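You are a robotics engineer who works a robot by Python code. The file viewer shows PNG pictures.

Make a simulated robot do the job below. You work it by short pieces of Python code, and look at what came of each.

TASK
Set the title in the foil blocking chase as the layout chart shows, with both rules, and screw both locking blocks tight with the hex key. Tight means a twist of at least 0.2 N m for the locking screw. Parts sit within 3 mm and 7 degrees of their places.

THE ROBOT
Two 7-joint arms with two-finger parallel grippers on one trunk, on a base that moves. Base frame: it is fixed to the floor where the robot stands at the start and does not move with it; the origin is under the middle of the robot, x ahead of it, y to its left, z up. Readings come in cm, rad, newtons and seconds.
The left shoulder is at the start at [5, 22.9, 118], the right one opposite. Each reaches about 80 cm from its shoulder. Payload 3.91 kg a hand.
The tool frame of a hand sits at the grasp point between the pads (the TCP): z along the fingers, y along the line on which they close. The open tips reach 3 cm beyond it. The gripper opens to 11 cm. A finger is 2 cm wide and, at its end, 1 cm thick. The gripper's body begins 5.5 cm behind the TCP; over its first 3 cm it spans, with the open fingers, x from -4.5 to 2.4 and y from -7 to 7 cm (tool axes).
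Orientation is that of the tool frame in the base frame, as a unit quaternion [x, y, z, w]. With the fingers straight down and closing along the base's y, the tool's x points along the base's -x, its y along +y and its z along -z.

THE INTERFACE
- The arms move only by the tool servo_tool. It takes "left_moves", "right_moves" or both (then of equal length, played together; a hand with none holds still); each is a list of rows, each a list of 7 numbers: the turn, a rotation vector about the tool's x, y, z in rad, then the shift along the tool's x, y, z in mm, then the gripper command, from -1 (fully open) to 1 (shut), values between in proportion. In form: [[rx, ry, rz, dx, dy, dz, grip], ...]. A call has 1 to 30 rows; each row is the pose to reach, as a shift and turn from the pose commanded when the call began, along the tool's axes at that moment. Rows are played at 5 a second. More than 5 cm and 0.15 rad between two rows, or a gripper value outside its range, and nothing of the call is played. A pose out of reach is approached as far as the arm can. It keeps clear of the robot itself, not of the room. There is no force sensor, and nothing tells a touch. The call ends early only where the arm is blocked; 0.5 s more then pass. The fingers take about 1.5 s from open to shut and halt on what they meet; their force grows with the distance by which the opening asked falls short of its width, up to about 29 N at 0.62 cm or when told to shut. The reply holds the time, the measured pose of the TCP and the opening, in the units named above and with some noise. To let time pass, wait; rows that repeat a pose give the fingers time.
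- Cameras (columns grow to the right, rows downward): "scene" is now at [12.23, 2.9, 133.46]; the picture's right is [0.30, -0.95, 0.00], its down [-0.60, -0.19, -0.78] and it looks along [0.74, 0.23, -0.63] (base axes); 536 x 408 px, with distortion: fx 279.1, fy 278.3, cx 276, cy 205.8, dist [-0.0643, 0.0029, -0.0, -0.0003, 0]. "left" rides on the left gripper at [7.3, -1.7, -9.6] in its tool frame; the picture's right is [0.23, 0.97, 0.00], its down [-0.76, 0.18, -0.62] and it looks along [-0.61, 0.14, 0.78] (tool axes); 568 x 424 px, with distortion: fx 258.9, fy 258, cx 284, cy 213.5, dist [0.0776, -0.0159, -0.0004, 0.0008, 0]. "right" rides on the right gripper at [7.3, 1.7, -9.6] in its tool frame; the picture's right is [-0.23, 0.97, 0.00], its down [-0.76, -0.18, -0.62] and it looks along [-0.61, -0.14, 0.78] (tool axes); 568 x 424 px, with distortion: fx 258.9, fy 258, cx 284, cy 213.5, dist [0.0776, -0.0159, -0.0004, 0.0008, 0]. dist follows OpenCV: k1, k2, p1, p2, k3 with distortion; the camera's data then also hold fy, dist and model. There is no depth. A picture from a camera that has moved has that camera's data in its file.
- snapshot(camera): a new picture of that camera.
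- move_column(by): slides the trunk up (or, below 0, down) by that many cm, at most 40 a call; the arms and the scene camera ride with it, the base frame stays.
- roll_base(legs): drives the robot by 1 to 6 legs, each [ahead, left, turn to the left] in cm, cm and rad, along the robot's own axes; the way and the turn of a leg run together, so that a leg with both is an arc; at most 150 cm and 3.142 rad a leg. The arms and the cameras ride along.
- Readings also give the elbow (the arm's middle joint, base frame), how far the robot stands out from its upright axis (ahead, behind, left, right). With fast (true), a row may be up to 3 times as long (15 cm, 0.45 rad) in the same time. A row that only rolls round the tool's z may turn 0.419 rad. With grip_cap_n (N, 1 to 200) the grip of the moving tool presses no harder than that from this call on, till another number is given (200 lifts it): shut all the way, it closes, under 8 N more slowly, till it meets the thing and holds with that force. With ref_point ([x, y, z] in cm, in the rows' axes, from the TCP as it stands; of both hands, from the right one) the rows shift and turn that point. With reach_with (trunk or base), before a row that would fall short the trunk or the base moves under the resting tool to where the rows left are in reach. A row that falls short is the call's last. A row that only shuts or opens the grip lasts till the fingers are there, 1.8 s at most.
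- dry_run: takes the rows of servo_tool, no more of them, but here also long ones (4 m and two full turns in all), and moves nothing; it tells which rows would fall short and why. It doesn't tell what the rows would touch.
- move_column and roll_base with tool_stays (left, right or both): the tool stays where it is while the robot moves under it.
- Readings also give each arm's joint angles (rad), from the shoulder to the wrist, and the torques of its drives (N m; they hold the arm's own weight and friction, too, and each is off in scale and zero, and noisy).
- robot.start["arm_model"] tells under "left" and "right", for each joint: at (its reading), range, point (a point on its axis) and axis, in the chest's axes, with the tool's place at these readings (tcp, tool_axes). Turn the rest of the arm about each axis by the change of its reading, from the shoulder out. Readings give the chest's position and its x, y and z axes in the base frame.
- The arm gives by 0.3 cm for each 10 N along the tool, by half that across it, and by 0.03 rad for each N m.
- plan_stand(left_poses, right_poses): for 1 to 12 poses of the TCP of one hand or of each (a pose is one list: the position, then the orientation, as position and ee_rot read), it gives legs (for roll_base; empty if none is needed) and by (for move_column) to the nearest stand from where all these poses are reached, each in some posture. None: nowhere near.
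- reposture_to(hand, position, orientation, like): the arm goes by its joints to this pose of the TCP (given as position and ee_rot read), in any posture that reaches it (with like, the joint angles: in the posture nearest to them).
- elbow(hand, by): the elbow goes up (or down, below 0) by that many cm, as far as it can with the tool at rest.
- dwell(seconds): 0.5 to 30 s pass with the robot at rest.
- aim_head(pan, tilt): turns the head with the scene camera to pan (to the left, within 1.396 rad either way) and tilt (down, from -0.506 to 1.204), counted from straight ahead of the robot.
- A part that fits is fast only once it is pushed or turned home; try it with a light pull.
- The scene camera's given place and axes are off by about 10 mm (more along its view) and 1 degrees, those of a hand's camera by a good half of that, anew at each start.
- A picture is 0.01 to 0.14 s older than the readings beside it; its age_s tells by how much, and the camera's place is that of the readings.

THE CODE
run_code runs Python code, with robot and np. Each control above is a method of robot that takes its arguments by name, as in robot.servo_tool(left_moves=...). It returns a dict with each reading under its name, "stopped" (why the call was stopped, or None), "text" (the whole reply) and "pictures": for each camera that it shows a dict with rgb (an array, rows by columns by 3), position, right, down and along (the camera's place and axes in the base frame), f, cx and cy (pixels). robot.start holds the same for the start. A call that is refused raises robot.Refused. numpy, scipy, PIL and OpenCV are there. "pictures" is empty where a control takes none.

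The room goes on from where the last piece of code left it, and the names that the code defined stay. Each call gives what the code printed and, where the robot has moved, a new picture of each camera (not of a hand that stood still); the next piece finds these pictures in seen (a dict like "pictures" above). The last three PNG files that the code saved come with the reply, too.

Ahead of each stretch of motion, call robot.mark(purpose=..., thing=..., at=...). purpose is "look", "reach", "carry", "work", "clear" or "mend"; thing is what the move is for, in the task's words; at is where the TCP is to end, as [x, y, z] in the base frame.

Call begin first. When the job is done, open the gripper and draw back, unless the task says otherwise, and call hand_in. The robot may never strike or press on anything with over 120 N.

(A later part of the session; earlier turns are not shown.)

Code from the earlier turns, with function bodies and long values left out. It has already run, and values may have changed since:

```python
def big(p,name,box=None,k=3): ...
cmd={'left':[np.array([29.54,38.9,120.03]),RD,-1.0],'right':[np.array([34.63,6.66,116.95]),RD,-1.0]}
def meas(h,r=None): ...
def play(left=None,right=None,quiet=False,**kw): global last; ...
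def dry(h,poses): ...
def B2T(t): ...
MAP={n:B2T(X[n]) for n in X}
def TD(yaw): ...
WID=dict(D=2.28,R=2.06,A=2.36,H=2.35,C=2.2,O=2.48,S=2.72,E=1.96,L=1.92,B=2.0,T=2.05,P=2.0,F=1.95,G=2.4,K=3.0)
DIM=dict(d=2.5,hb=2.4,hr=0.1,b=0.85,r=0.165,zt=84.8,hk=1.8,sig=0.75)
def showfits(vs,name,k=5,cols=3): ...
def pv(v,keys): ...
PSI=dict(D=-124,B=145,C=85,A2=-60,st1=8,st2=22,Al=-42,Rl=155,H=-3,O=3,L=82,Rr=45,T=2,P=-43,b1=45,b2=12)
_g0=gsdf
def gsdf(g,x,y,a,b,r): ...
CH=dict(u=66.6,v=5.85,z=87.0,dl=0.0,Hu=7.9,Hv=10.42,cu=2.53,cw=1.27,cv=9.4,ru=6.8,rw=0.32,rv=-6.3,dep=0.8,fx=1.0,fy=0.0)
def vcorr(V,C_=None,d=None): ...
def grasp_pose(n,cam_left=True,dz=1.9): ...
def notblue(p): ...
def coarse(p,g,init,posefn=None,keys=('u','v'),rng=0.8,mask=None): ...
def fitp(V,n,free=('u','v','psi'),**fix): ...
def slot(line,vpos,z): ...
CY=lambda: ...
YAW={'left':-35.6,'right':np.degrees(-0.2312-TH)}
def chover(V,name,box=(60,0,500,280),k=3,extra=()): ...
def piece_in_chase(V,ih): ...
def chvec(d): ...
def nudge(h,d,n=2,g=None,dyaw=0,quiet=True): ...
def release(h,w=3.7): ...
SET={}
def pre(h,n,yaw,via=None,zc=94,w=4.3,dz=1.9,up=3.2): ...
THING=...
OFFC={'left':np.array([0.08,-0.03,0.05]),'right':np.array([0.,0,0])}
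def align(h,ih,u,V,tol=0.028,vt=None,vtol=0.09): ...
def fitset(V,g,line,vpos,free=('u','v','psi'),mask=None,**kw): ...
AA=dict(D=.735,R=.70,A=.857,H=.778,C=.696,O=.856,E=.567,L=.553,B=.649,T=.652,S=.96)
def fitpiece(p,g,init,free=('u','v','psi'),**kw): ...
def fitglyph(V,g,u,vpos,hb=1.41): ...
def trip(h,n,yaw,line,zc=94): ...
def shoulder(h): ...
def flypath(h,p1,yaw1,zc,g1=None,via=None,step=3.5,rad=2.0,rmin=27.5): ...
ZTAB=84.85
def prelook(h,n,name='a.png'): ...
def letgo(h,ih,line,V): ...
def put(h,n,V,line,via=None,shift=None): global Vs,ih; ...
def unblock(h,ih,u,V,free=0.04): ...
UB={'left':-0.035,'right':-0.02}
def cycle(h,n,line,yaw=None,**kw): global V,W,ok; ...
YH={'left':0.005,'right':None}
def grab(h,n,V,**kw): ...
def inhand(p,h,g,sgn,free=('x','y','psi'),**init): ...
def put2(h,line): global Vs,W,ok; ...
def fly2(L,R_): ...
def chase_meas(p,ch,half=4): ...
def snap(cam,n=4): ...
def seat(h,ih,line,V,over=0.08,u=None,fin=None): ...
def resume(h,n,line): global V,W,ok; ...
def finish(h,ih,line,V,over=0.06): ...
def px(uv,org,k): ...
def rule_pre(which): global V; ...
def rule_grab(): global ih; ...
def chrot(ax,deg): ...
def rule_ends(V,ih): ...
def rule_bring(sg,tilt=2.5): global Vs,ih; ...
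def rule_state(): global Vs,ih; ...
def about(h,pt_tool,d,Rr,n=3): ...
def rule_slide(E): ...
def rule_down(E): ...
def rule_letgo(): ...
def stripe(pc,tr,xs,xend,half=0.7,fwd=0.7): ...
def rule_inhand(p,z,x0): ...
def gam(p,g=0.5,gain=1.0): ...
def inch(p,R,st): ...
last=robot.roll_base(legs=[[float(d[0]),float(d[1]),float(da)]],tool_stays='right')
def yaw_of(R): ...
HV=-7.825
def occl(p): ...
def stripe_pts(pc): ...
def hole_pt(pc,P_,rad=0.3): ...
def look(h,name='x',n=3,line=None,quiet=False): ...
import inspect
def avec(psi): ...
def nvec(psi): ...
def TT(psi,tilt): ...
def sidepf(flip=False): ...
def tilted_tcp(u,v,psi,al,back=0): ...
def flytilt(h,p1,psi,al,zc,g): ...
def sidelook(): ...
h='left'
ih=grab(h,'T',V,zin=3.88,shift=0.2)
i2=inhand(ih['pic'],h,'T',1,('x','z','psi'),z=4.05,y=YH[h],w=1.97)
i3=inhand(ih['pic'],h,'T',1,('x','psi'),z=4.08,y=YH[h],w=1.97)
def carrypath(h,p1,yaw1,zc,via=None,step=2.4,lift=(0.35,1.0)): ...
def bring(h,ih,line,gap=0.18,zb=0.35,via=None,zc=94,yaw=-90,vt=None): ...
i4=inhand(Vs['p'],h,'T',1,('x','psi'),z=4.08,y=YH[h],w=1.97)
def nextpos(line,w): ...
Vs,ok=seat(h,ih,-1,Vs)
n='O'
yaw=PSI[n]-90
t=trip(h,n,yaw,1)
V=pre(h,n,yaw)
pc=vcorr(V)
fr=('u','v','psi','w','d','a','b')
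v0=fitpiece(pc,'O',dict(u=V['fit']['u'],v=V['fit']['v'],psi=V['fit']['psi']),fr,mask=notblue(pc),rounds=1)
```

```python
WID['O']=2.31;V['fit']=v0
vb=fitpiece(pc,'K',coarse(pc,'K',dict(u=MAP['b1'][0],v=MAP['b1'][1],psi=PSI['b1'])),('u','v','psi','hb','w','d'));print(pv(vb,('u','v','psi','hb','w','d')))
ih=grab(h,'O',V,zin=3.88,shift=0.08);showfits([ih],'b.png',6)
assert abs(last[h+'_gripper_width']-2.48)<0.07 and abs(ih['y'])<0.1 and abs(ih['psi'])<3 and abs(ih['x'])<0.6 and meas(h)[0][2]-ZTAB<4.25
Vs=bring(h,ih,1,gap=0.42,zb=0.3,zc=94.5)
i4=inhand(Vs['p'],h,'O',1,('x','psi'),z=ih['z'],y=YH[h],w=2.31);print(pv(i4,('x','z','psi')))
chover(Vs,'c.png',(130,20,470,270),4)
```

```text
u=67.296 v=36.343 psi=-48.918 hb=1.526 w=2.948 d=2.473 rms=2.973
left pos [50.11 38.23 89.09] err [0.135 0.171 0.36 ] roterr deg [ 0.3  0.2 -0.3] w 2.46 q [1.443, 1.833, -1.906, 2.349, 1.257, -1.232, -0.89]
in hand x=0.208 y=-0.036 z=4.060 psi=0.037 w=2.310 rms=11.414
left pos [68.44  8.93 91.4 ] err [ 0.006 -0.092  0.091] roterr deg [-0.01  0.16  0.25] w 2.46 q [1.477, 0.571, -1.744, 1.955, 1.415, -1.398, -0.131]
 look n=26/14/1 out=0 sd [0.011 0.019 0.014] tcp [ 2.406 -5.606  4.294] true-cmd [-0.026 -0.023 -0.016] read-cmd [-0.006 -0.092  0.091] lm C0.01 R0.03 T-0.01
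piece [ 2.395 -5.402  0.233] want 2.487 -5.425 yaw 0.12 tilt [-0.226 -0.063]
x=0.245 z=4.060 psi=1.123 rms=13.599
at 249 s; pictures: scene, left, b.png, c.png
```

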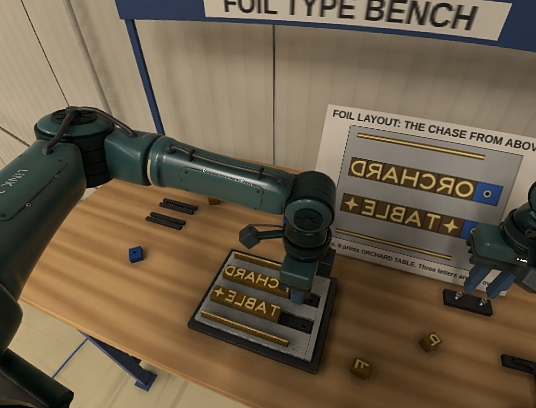

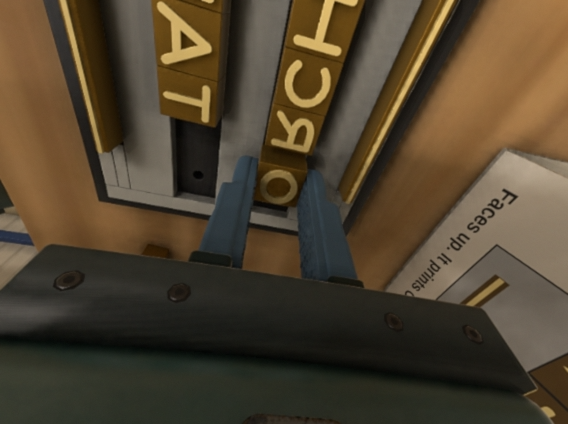

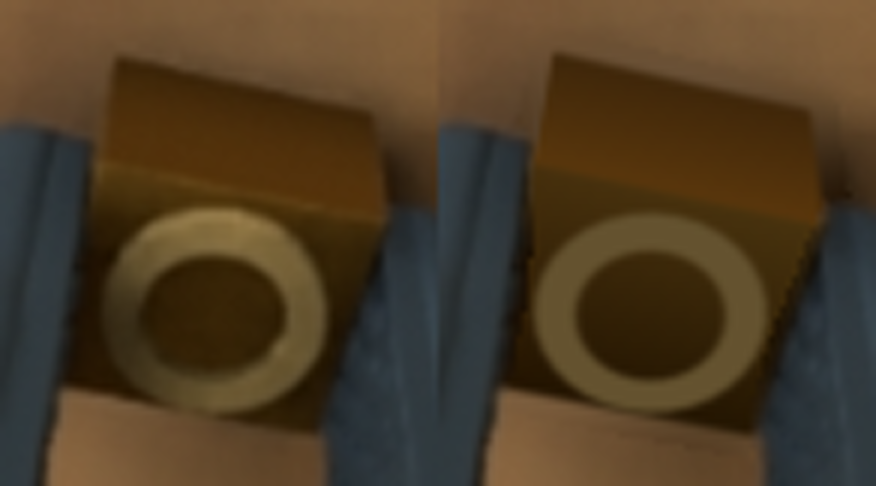

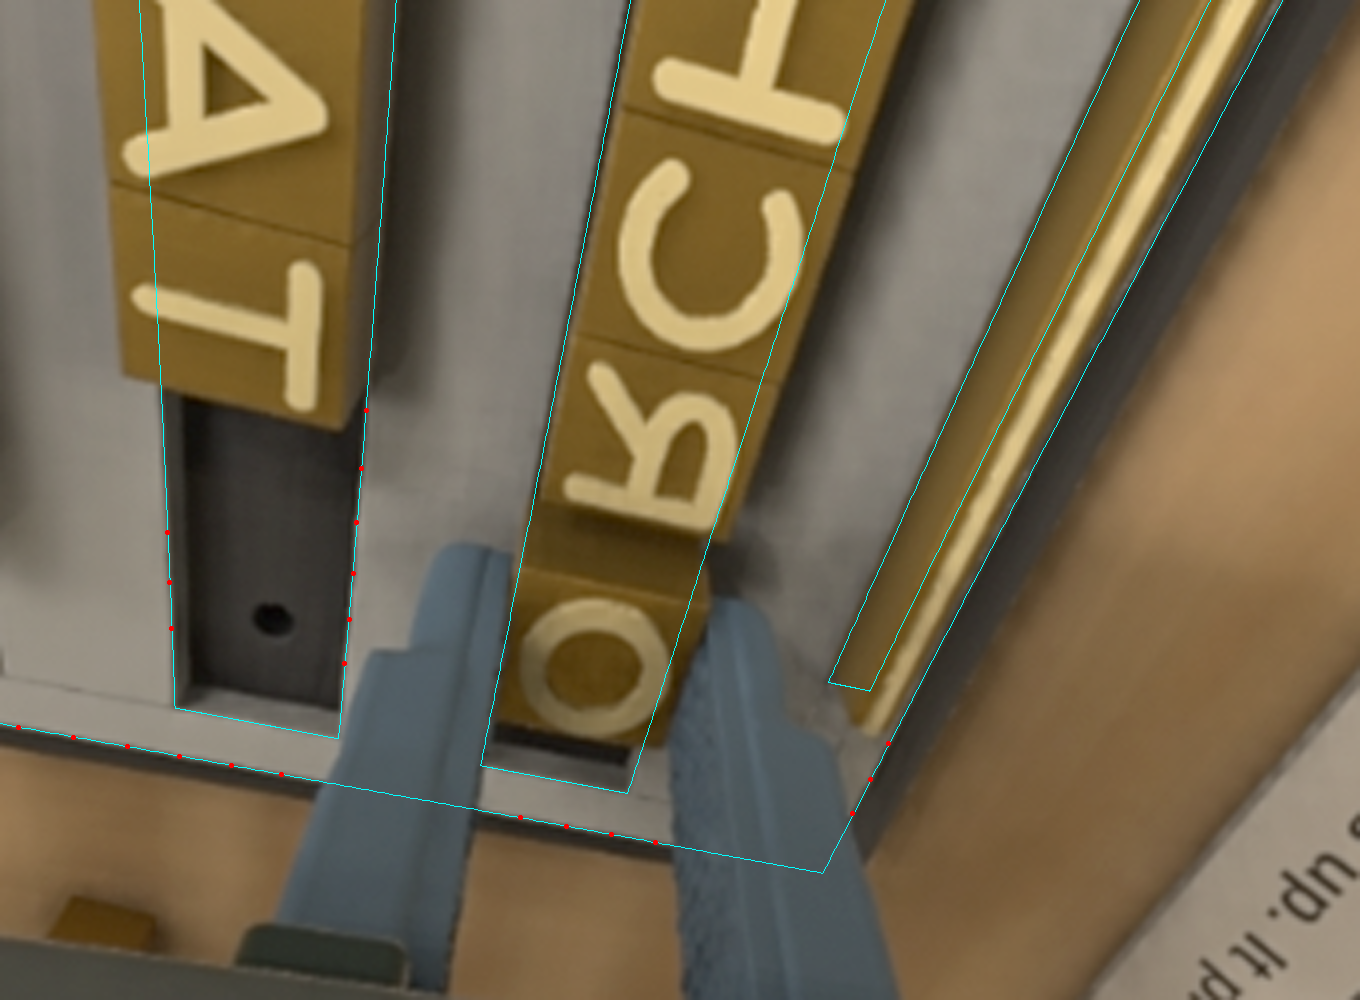

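```python
i5=inhand(ih['pic'],h,'O',1,('x','psi','a','w','b'),z=ih['z'],y=YH[h],w=2.31);print(pv(i5,('x','z','psi','a','w','b')))
i6=inhand(Vs['p'],h,'O',1,('x','psi','a','w','b'),z=ih['z'],y=YH[h],w=2.31);print(pv(i6,('x','z','psi','a','w','b')))
AA['O']=0.80;ih['x']=0.5*(i5['x']+i6['x'])
Vs,ok=seat(h,ih,1,Vs,over=0.04);chover(Vs,'c.png',(130,20,470,270),4);print(ok)
```

```text
x=0.216 z=4.060 psi=-0.972 a=0.870 w=2.256 b=0.777 rms=11.088
x=0.237 z=4.060 psi=0.923 a=0.877 w=2.335 b=0.769 rms=13.033
 look n=24/14/1 out=0 sd [0.011 0.019 0.015] tcp [ 2.592 -5.65   4.143] true-cmd [ 0.068 -0.068  0.236] read-cmd [-0.014 -0.143  0.375] lm C0.01 R0.02 T-0.01
entered? [ 2.588 -5.42   0.083] [-0.121  0.05 ]
on rim; slide -0.233 push 0.186
 look n=24/14/1 out=0 sd [0.01  0.022 0.017] tcp [ 2.463 -5.609  3.918] true-cmd [ 0.172 -0.027 -0.055] read-cmd [ 0.101 -0.047 -0.131] lm C0.01 R0.03 T-0.00
  now [ 2.462 -5.384 -0.142]
 look n=23/14/1 out=0 sd [0.01  0.021 0.017] tcp [ 2.47  -5.262  3.355] true-cmd [ 0.063 -0.1    0.123] read-cmd [ 0.104 -0.089  0.28 ] lm C0.01 R0.02 T-0.01
seated [ 2.464 -5.042 -0.706] want v -5.005 yaw 0.04 [-0.161 -0.096]
True
at 252 s; pictures: scene, left, c.png
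```

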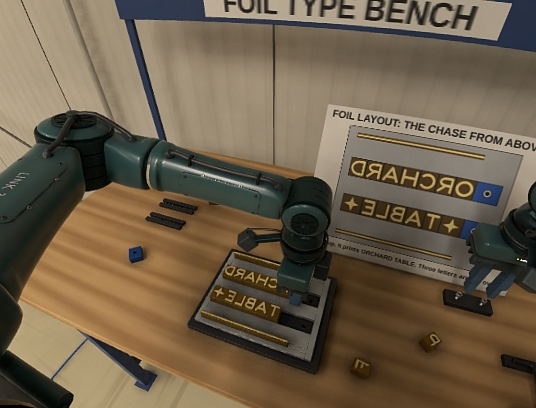

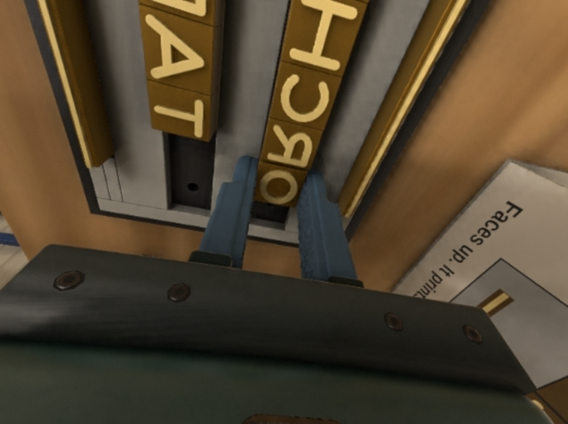

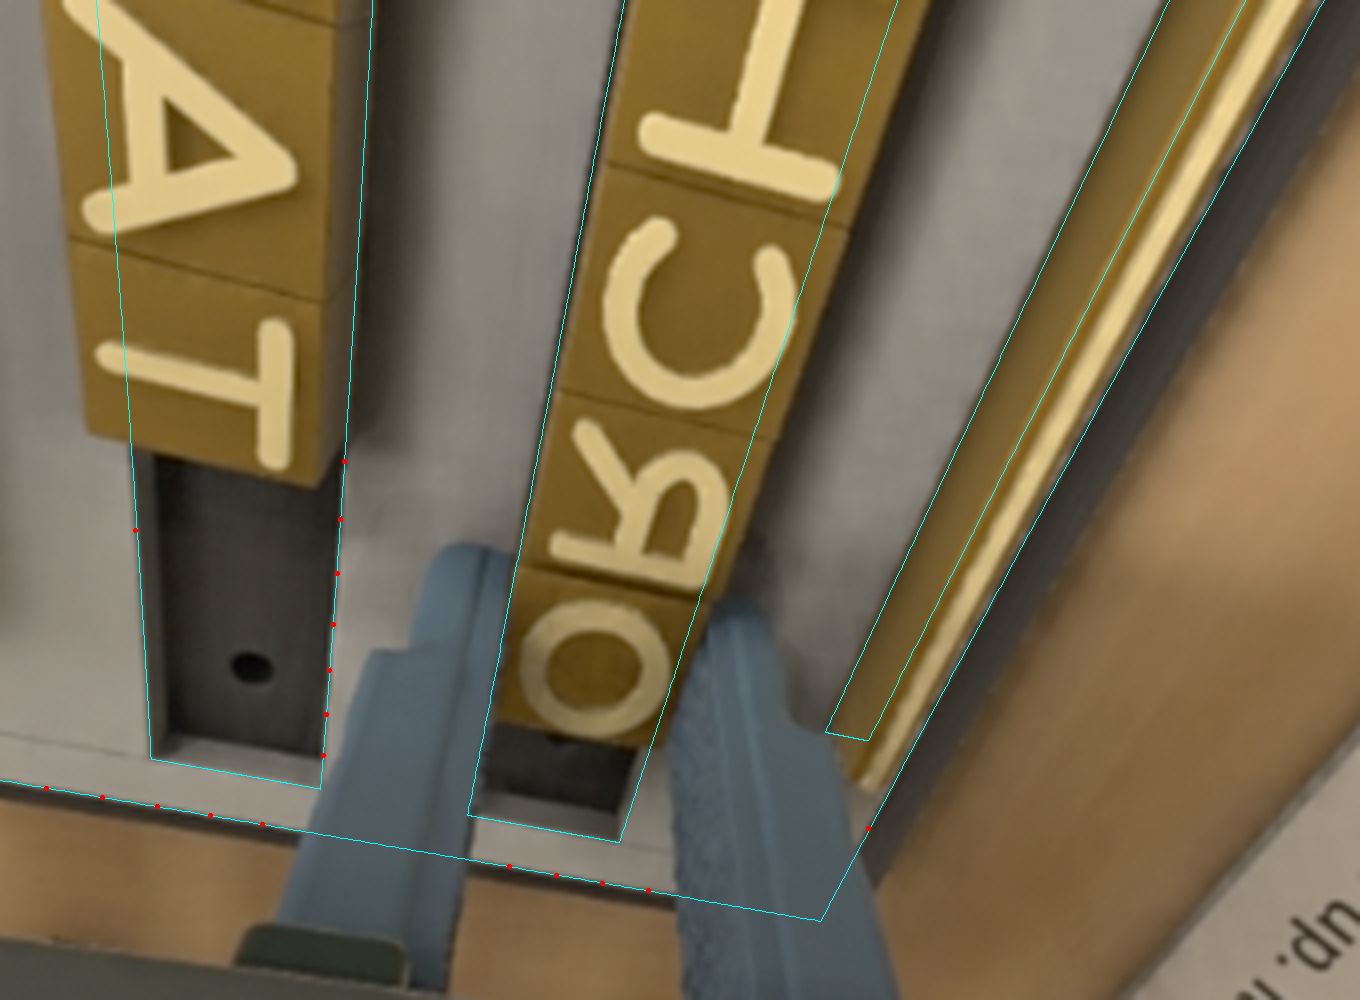

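```python
AA['O']=0.86
W=letgo(h,ih,1,Vs)
n='st2';yaw=PSI[n]-90
t=trip(h,n,yaw,-1);print(t);assert 'every row' in t[1]
V=pre(h,n,yaw)
```

```text
look n=23/14/0 out=0 sd [0.01  0.022 0.017] tcp [ 2.321 -5.182  3.228] true-cmd [-0.086 -0.02  -0.004] read-cmd [-0.149 -0.016  0.11 ] lm C0.00 R0.02 T-0.01
set O glyph [ 2.449 -5.128  0.93   7.076] box u=2.449 v=-5.114 psi=-2.321 rms=18.470 held -5.042168618575918 chart -5.148
(12, 'every row is in reach')
left pos [84.69 40.09 92.56] err [ 0.022 -0.002  0.332] roterr deg [0.21 0.14 0.08] w 4.29 q [1.501, 0.756, -1.702, 0.965, 1.63, -1.398, -0.92]
st2pre 0 0 {}
st2 u=89.047 v=28.899 psi=23.938 w=2.567 d=2.503 rms=4.245
st2 u=89.046 v=28.899 psi=23.865 rms=4.675 map [89.158 28.942 87.128]
at 256 s; pictures: scene, left, c.png, a.png
```

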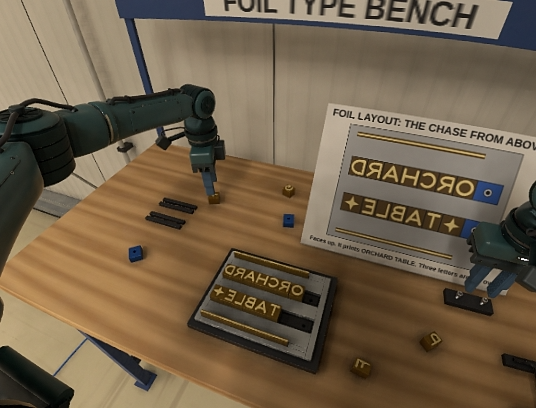

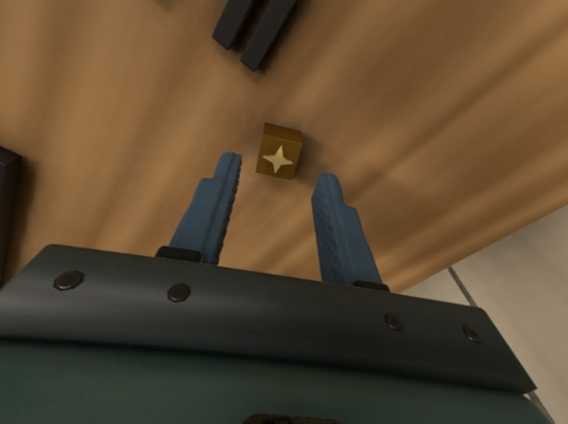

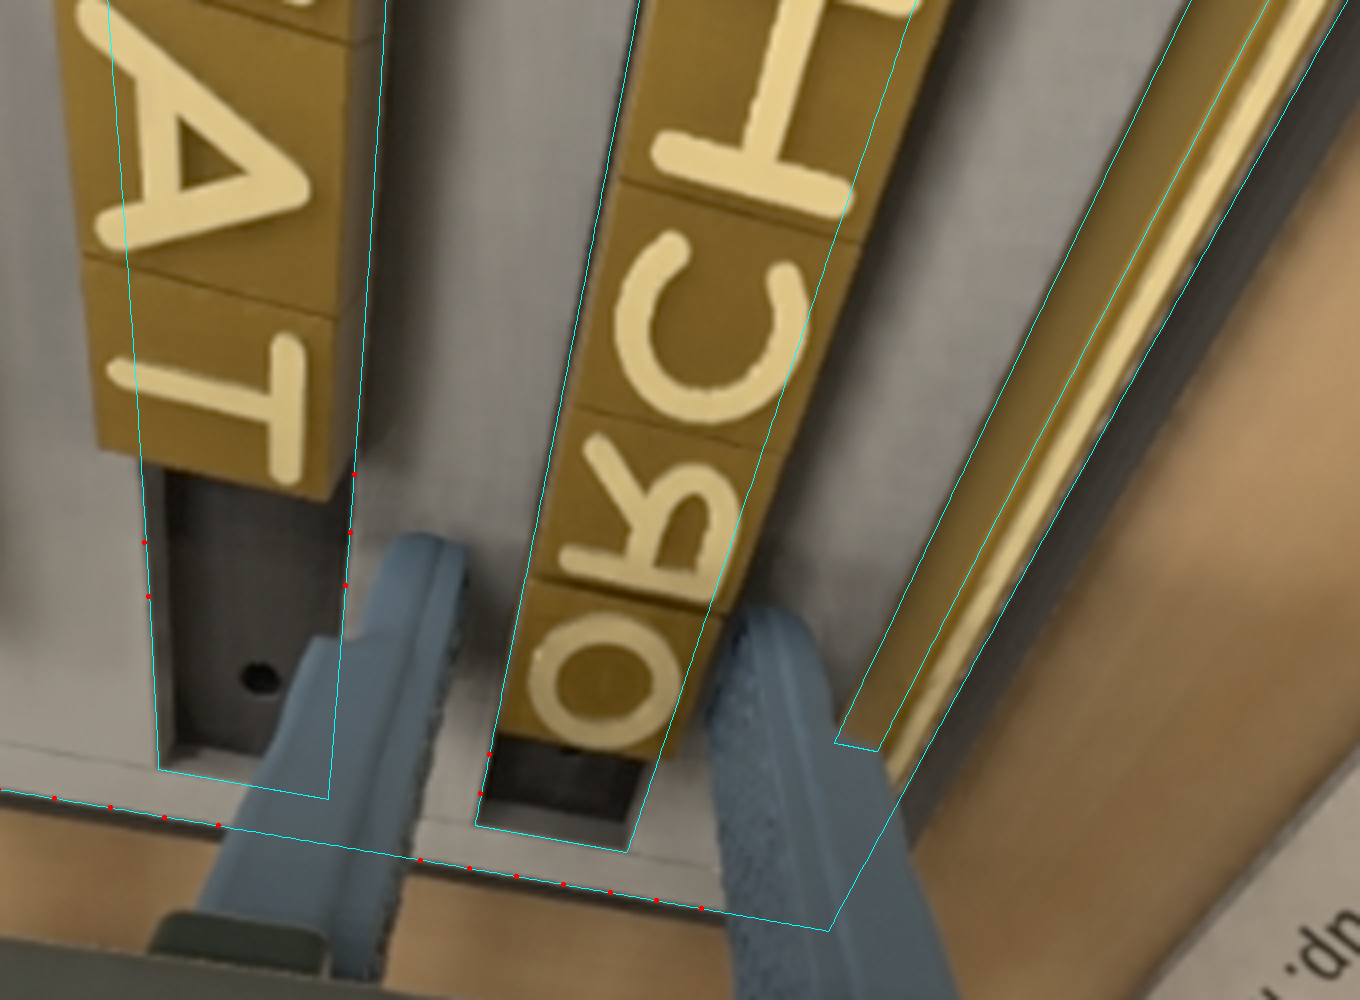

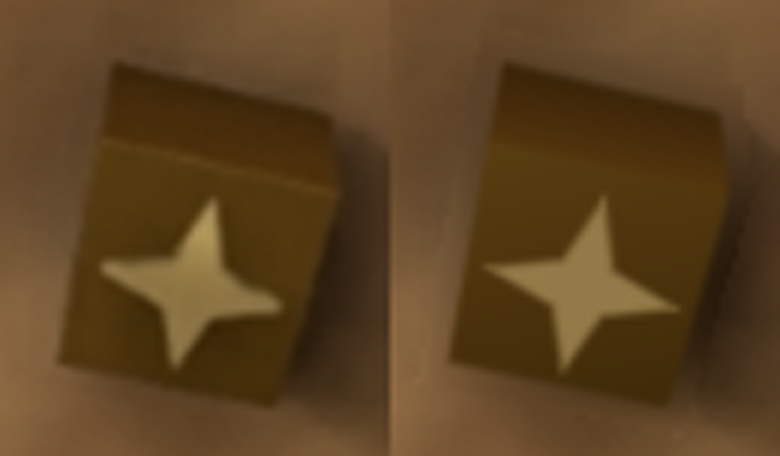

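```python
WID['O']=2.42;SET[1][-1]=('O',SET[1][-1][1],2.42);SET[-1][-1]=('T',SET[-1][-1][1],2.02);print(SET)
ih=grab(h,'st2',V,zin=3.88);showfits([ih],'b.png',6)
assert abs(last[h+'_gripper_width']-2.48)<0.07 and abs(ih['y'])<0.1 and abs(ih['psi'])<3 and abs(ih['x'])<0.6 and meas(h)[0][2]-ZTAB<4.3
Vs=bring(h,ih,-1,gap=0.42,zb=0.3,zc=94.5)
i4=inhand(Vs['p'],h,'S',1,('x','psi'),z=ih['z'],y=YH[h],w=2.68);print(pv(i4,('x','z','psi')))
chover(Vs,'c.png',(130,20,470,270),4)
```

```text
{1: [('D', 8.295, 2.19), ('R', 6.163858171790993, 2.12), ('A', 3.924828107953571, 2.434), ('H', 1.64, 2.25), ('C', -0.6578473207768595, 2.112), ('R', -2.779510465046009, 2.12), ('O', -5.127747853172676, 2.42)], -1: [('S', 8.05, 2.68), ('E', 5.70071269955142, 1.8539999999999999), ('L', 3.8077121738576087, 1.826), ('B', 1.903458184054577, 2.018), ('A', -0.28409599359565063, 2.434), ('T', -2.4727458733889067, 2.02)]}
left pos [84.63 40.23 88.96] err [0.058 0.179 0.23 ] roterr deg [0.21 0.14 0.01] w 2.49 q [1.429, 0.737, -1.693, 0.923, 1.618, -1.337, -0.939]
in hand x=-0.160 y=-0.016 z=3.995 psi=-0.120 w=2.680 rms=5.704
left pos [63.48  8.94 91.34] err [0.088 0.034 0.096] roterr deg [ 0.41 -0.05 -0.16] w 2.48 q [1.459, 0.607, -1.766, 2.133, 1.353, -1.412, 0.014]
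 look n=25/16/1 out=2 sd [0.013 0.017 0.013] tcp [-2.517 -5.136  4.252] true-cmd [ 0.065 -0.093  0.007] read-cmd [0.092 0.022 0.096] lm C0.01 R0.02 O0.00 A-0.01 T-0.01
piece [-2.506 -5.278  0.256] want -2.527 -5.253 yaw -0.02 tilt [0.077 0.254]
x=-0.156 z=3.995 psi=-0.405 rms=7.904
at 262 s; pictures: scene, left, b.png, c.png
```

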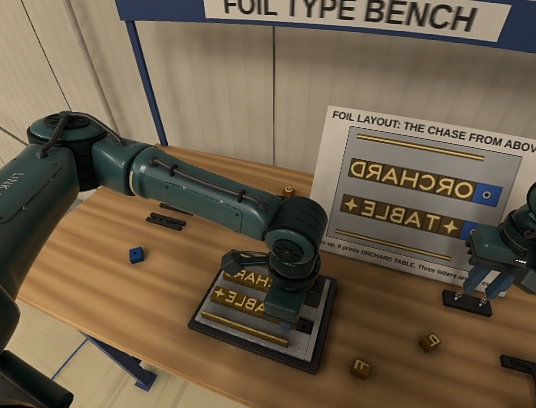

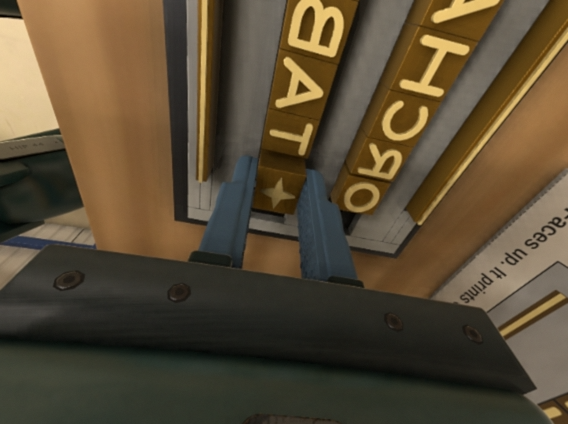

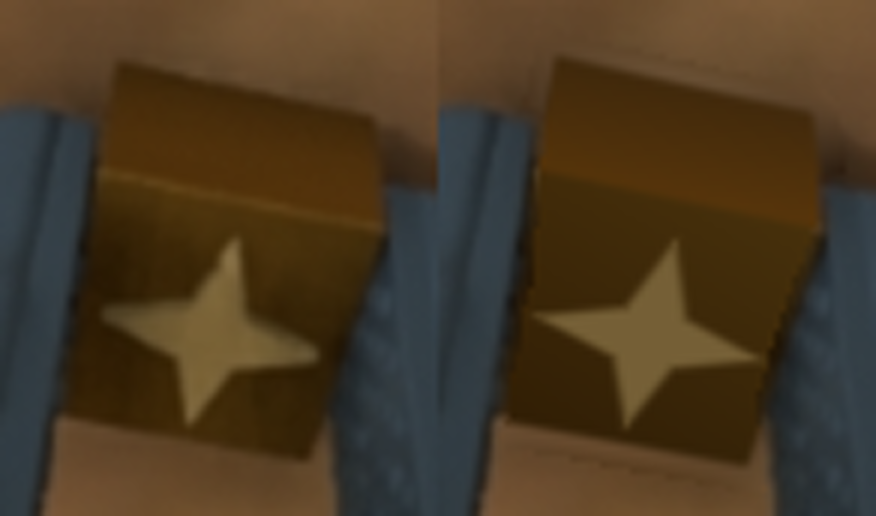

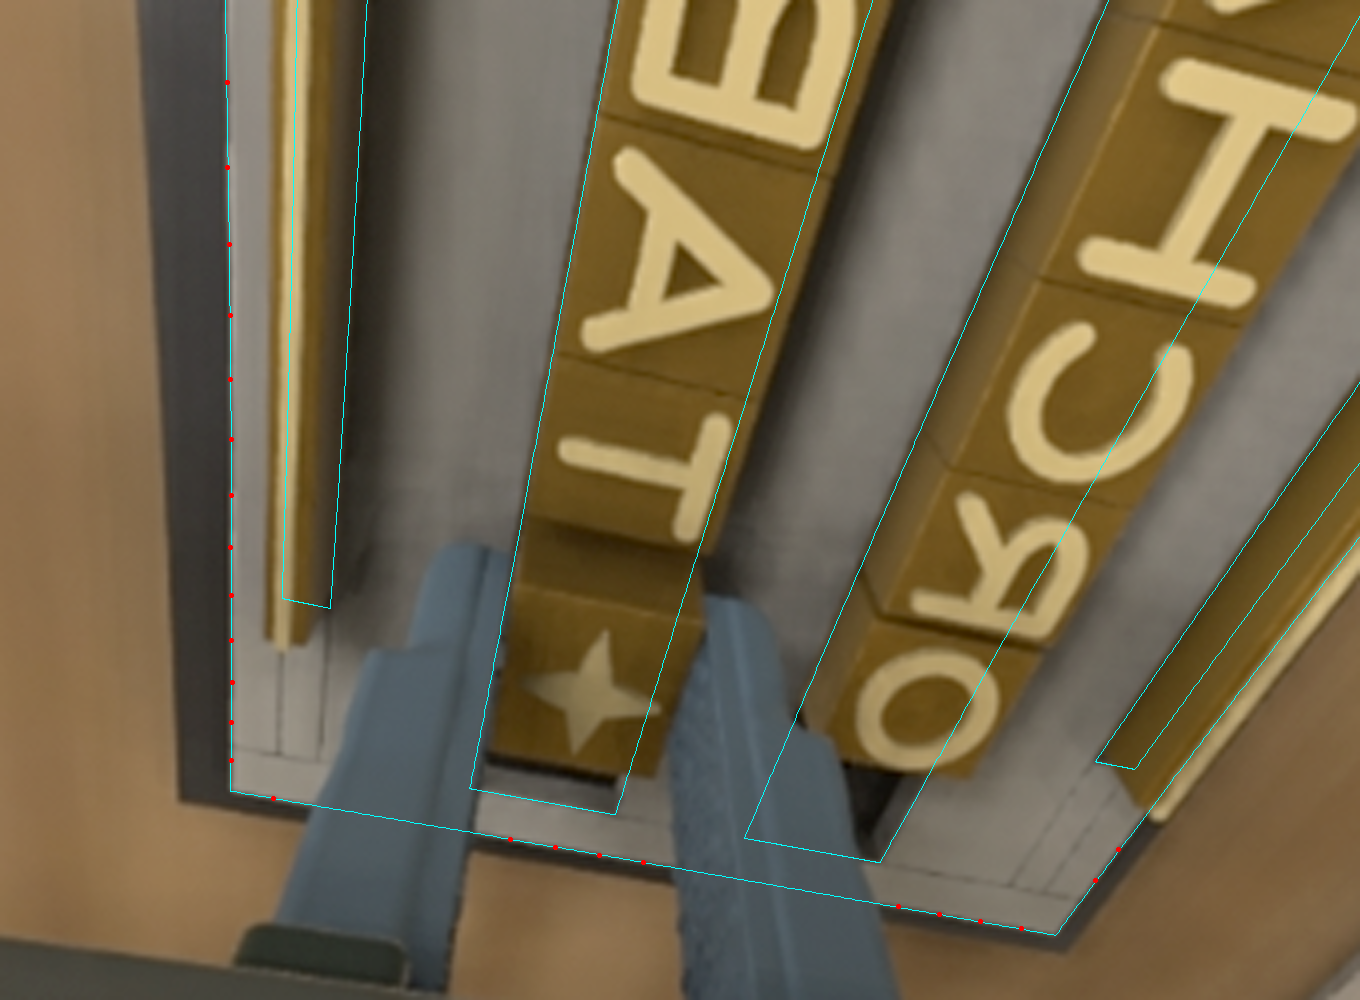

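```python
_np=nextpos
nextpos=lambda line,w:-4.87
ih['w']=2.62
Vs,ok=seat(h,ih,-1,Vs,over=0.03);chover(Vs,'c.png',(130,20,470,270),4);print(ok)
```

```text
look n=25/15/1 out=2 sd [0.012 0.019 0.014] tcp [-2.563 -5.072  3.841] true-cmd [ 0.019 -0.029  0.023] read-cmd [0.01  0.012 0.173] lm C0.01 R0.03 O0.00 T-0.00
entered? [-2.55  -5.219 -0.154] [0.127 0.19 ]
 look n=16/16/1 out=2 sd [0.021 0.016 0.018] tcp [-2.54  -4.745  3.293] true-cmd [ 0.034 -0.081  0.157] read-cmd [-0.004  0.048  0.215] lm C0.00 R0.02 O0.00 A-0.01 T-0.01
seated [-2.547 -4.892 -0.702] want v -4.870 yaw -0.02 [-0.161  0.188]
True
at 264 s; pictures: scene, left, c.png
```

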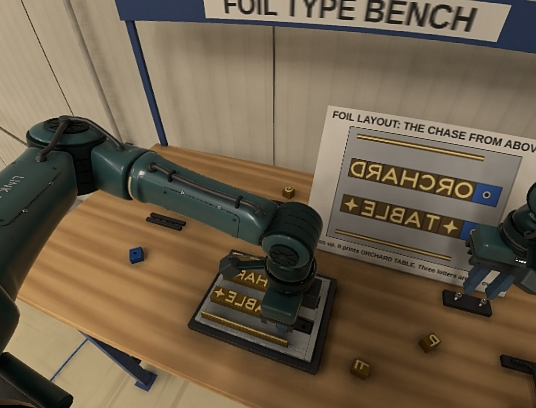

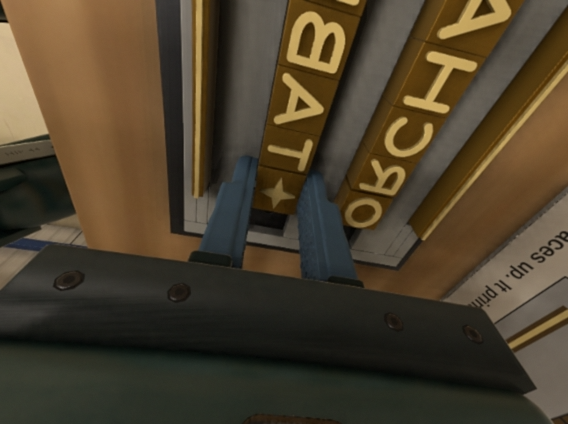

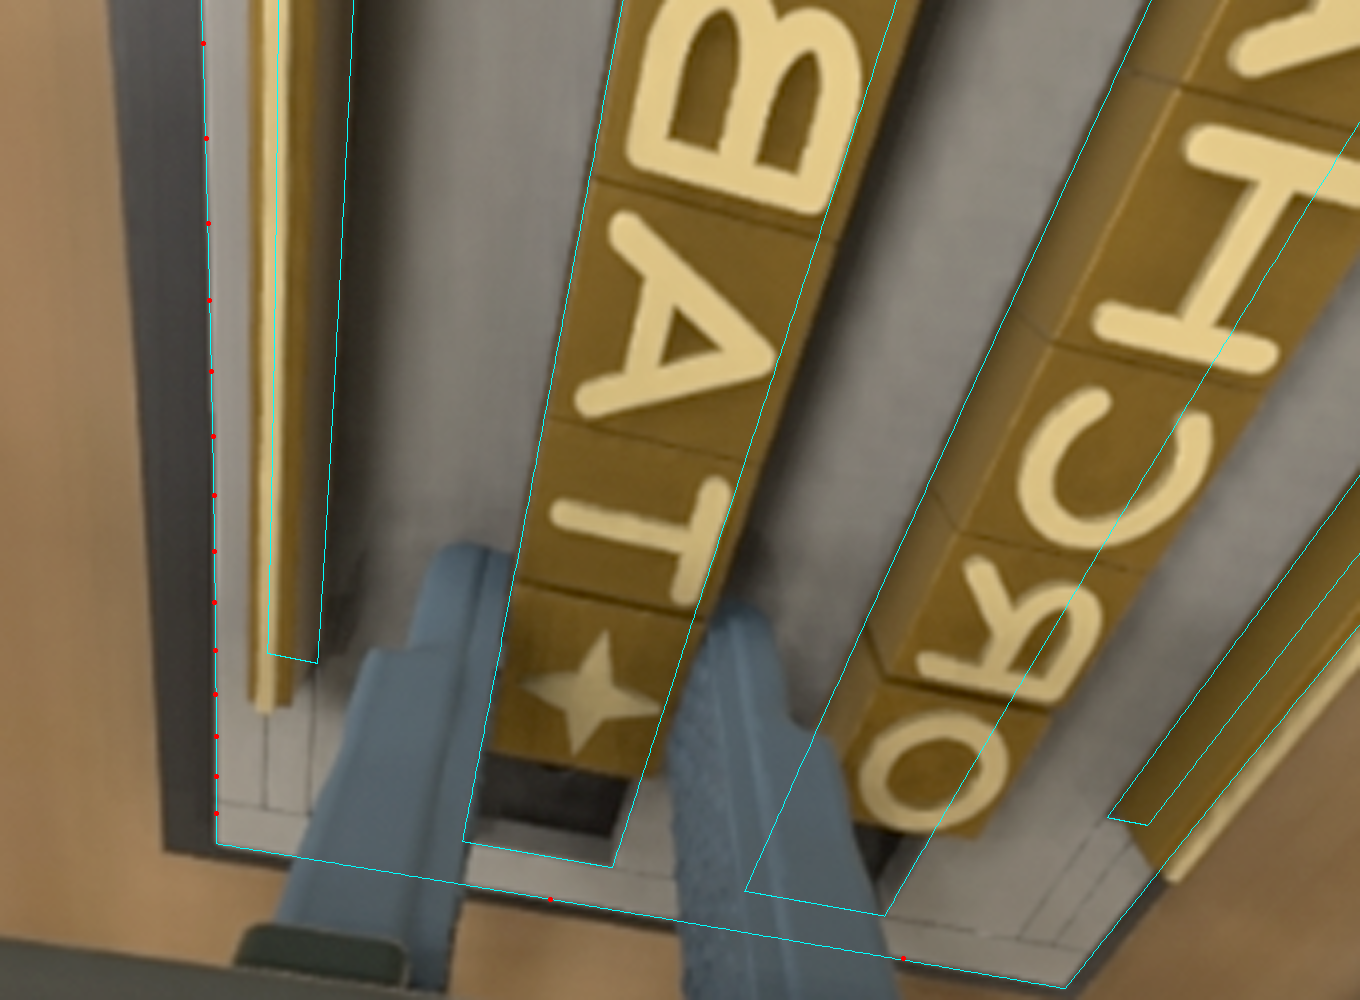

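```python
nextpos=_np;WID['S']=2.63
W=letgo(h,ih,-1,Vs)
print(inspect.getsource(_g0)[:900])
n='b1';MAP[n]=np.array([67.33,36.42,86.335]);yaw=PSI[n]-90
gp,_=grasp_pose(n,dz=2.0);print(B2T(gp));A=flypath(h,gp+[0,0,3.2],yaw,94,0);t=dry(h,A+[(gp,TD(yaw),0)]);print(t);assert 'every row' in t
V=pre(h,n,yaw,dz=2.0,up=3.0)
```

```text
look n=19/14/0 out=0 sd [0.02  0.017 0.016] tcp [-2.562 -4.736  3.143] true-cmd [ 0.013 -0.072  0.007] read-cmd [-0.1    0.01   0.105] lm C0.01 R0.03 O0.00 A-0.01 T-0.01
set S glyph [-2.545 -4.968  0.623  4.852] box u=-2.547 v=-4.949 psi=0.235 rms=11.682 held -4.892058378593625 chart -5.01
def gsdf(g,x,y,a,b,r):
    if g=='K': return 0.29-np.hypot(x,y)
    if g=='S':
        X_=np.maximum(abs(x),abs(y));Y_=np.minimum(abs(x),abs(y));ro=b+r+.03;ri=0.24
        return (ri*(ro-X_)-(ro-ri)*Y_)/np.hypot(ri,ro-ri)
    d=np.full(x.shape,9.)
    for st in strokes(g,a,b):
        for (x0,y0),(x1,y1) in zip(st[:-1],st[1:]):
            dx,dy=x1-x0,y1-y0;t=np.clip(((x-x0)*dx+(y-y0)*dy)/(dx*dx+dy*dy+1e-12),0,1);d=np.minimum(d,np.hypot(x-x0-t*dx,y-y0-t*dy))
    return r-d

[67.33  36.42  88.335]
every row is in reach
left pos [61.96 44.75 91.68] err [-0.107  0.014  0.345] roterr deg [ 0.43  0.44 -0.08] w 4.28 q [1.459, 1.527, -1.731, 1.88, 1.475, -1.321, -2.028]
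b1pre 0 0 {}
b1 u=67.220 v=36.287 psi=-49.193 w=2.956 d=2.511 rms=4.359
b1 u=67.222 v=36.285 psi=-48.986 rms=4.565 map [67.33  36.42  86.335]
at 268 s; pictures: scene, left, c.png, a.png
```

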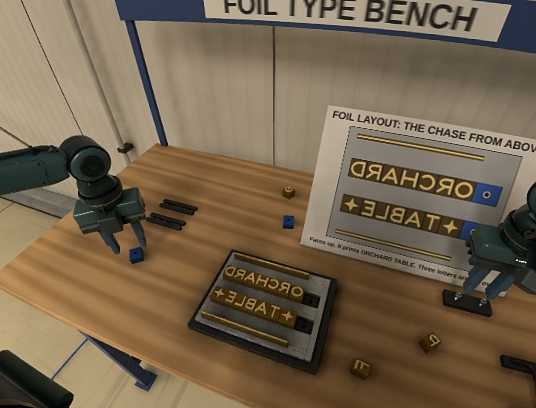

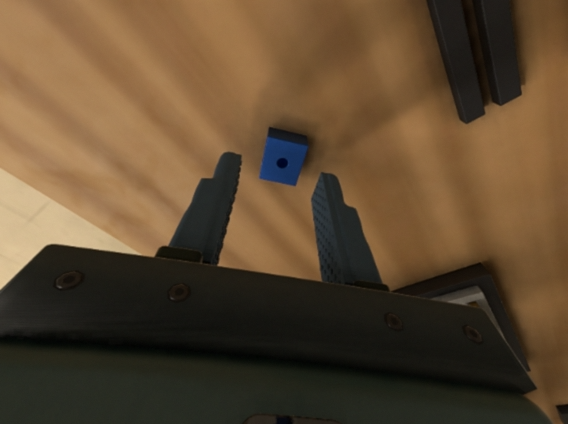

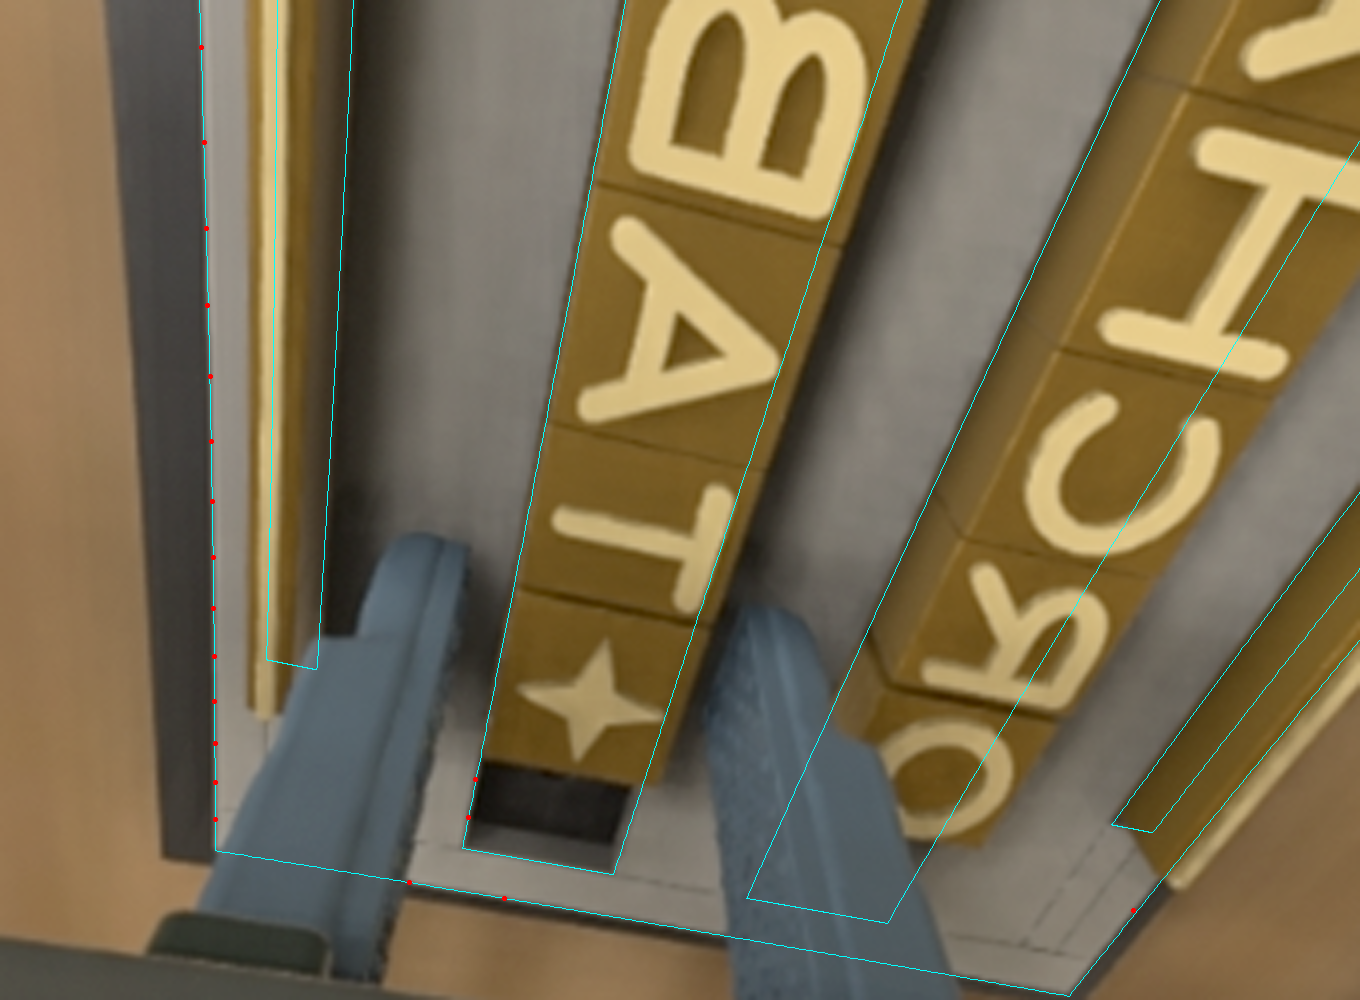

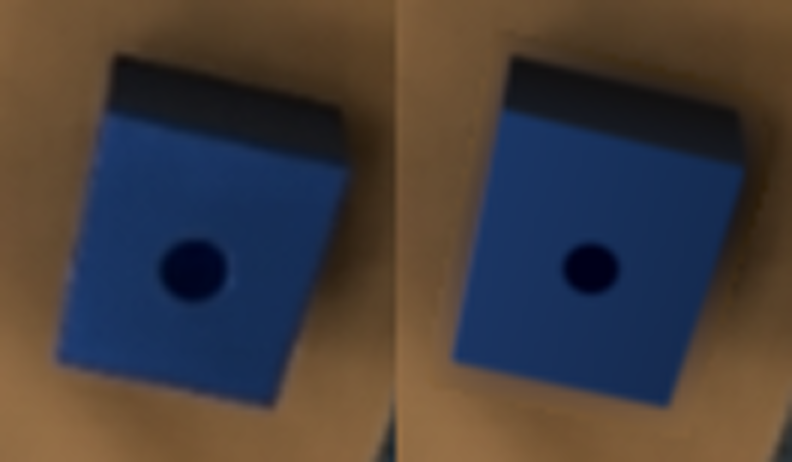

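```python
_gs1=gsdf
def gsdf(g,x,y,a,b,r):
    if g=='K': return 0.35-np.hypot(x,y)
    return _gs1(g,x,y,a,b,r)
DIM['hk']=1.5
v=fitp(V,'b1',('u','v','psi','hb','w','d'));print(pv(v,('u','v','psi','hb','w','d')))
V['fit']=fitp(V,'b1');print(pv(V['fit'],('u','v','psi')))
ih=grab(h,'b1',V,zin=3.35,shift=0.0);showfits([ih],'b.png',6)
big(ih['pic'],'a.png',(220,130,340,240),8)
```

```text
u=67.254 v=36.340 psi=-49.076 hb=1.610 w=2.902 d=2.485 rms=3.165
u=67.223 v=36.297 psi=-49.015 rms=3.763
left pos [62.08 44.61 88.52] err [-0.054  0.067  0.32 ] roterr deg [ 0.47  0.08 -0.38] w 2.48 q [1.398, 1.494, -1.765, 1.85, 1.445, -1.232, -2.023]
in hand x=0.062 y=-0.027 z=3.510 psi=0.243 w=3.000 rms=9.945
at 270 s; pictures: scene, left, b.png, a.png
```

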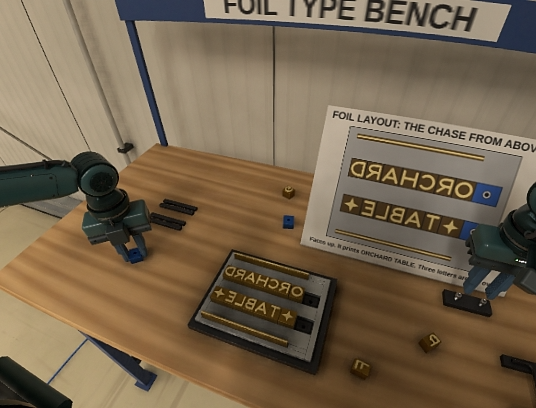

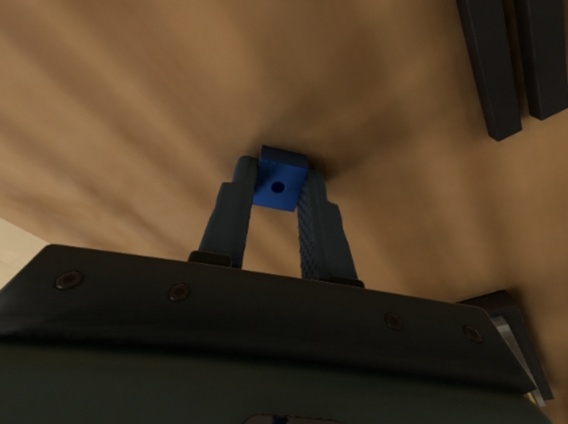

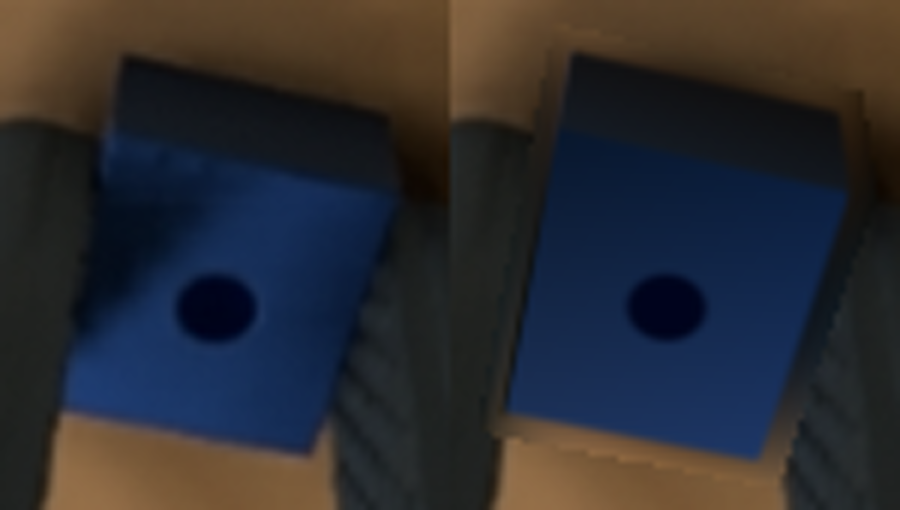

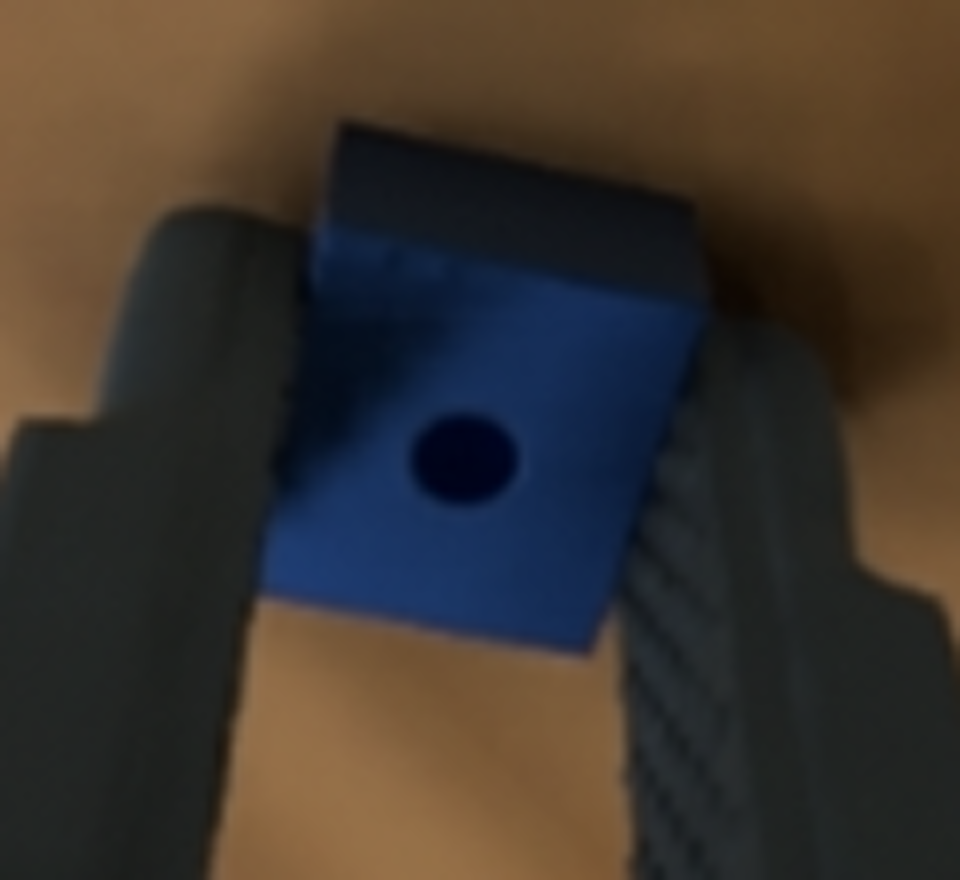

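```python
for fr,kw in [(('x','z','hb','w','psi'),{}),(('x','z','psi'),dict(w=2.95,hb=1.55)),(('x','psi','hb','w'),dict(z=3.55))]:
    k0=dict(z=3.51,y=0.0,w=2.95,hb=1.55);k0.update(kw)
    i2=inhand(ih['pic'],h,'K',1,fr,**k0);print(pv(i2,('x','z','hb','w','psi')))
ih.update(x=0.07,z=3.55,w=2.95)
Vs=bring(h,ih,-1,gap=0.32,zb=0.3,zc=94,vt=HV)
chover(Vs,'c.png',(130,20,470,270),4)
```

```text
x=-0.181 z=3.998 hb=1.605 w=2.987 psi=0.414 rms=9.366
x=-0.113 z=3.842 hb=1.550 w=2.950 psi=0.501 rms=9.421
x=-0.006 z=3.550 hb=1.399 w=2.980 psi=0.575 rms=9.604
left pos [63.77  5.96 90.93] err [-0.027  0.149  0.131] roterr deg [ 0.32  0.02 -0.32] w 2.47 q [1.372, 0.513, -1.677, 2.08, 1.319, -1.485, 0.044]
 look n=23/9/1 out=1 sd [0.015 0.019 0.017] tcp [-2.59  -8.099  3.83 ] true-cmd [-0.008  0.066  0.03 ] read-cmd [-0.007  0.152  0.131] lm C0.01 O0.00 S0.01
piece [-2.587 -8.017  0.28 ] want -2.527 -8.145 yaw -0.19 tilt [-0.033  0.187]
at 275 s; pictures: scene, left, c.png
```

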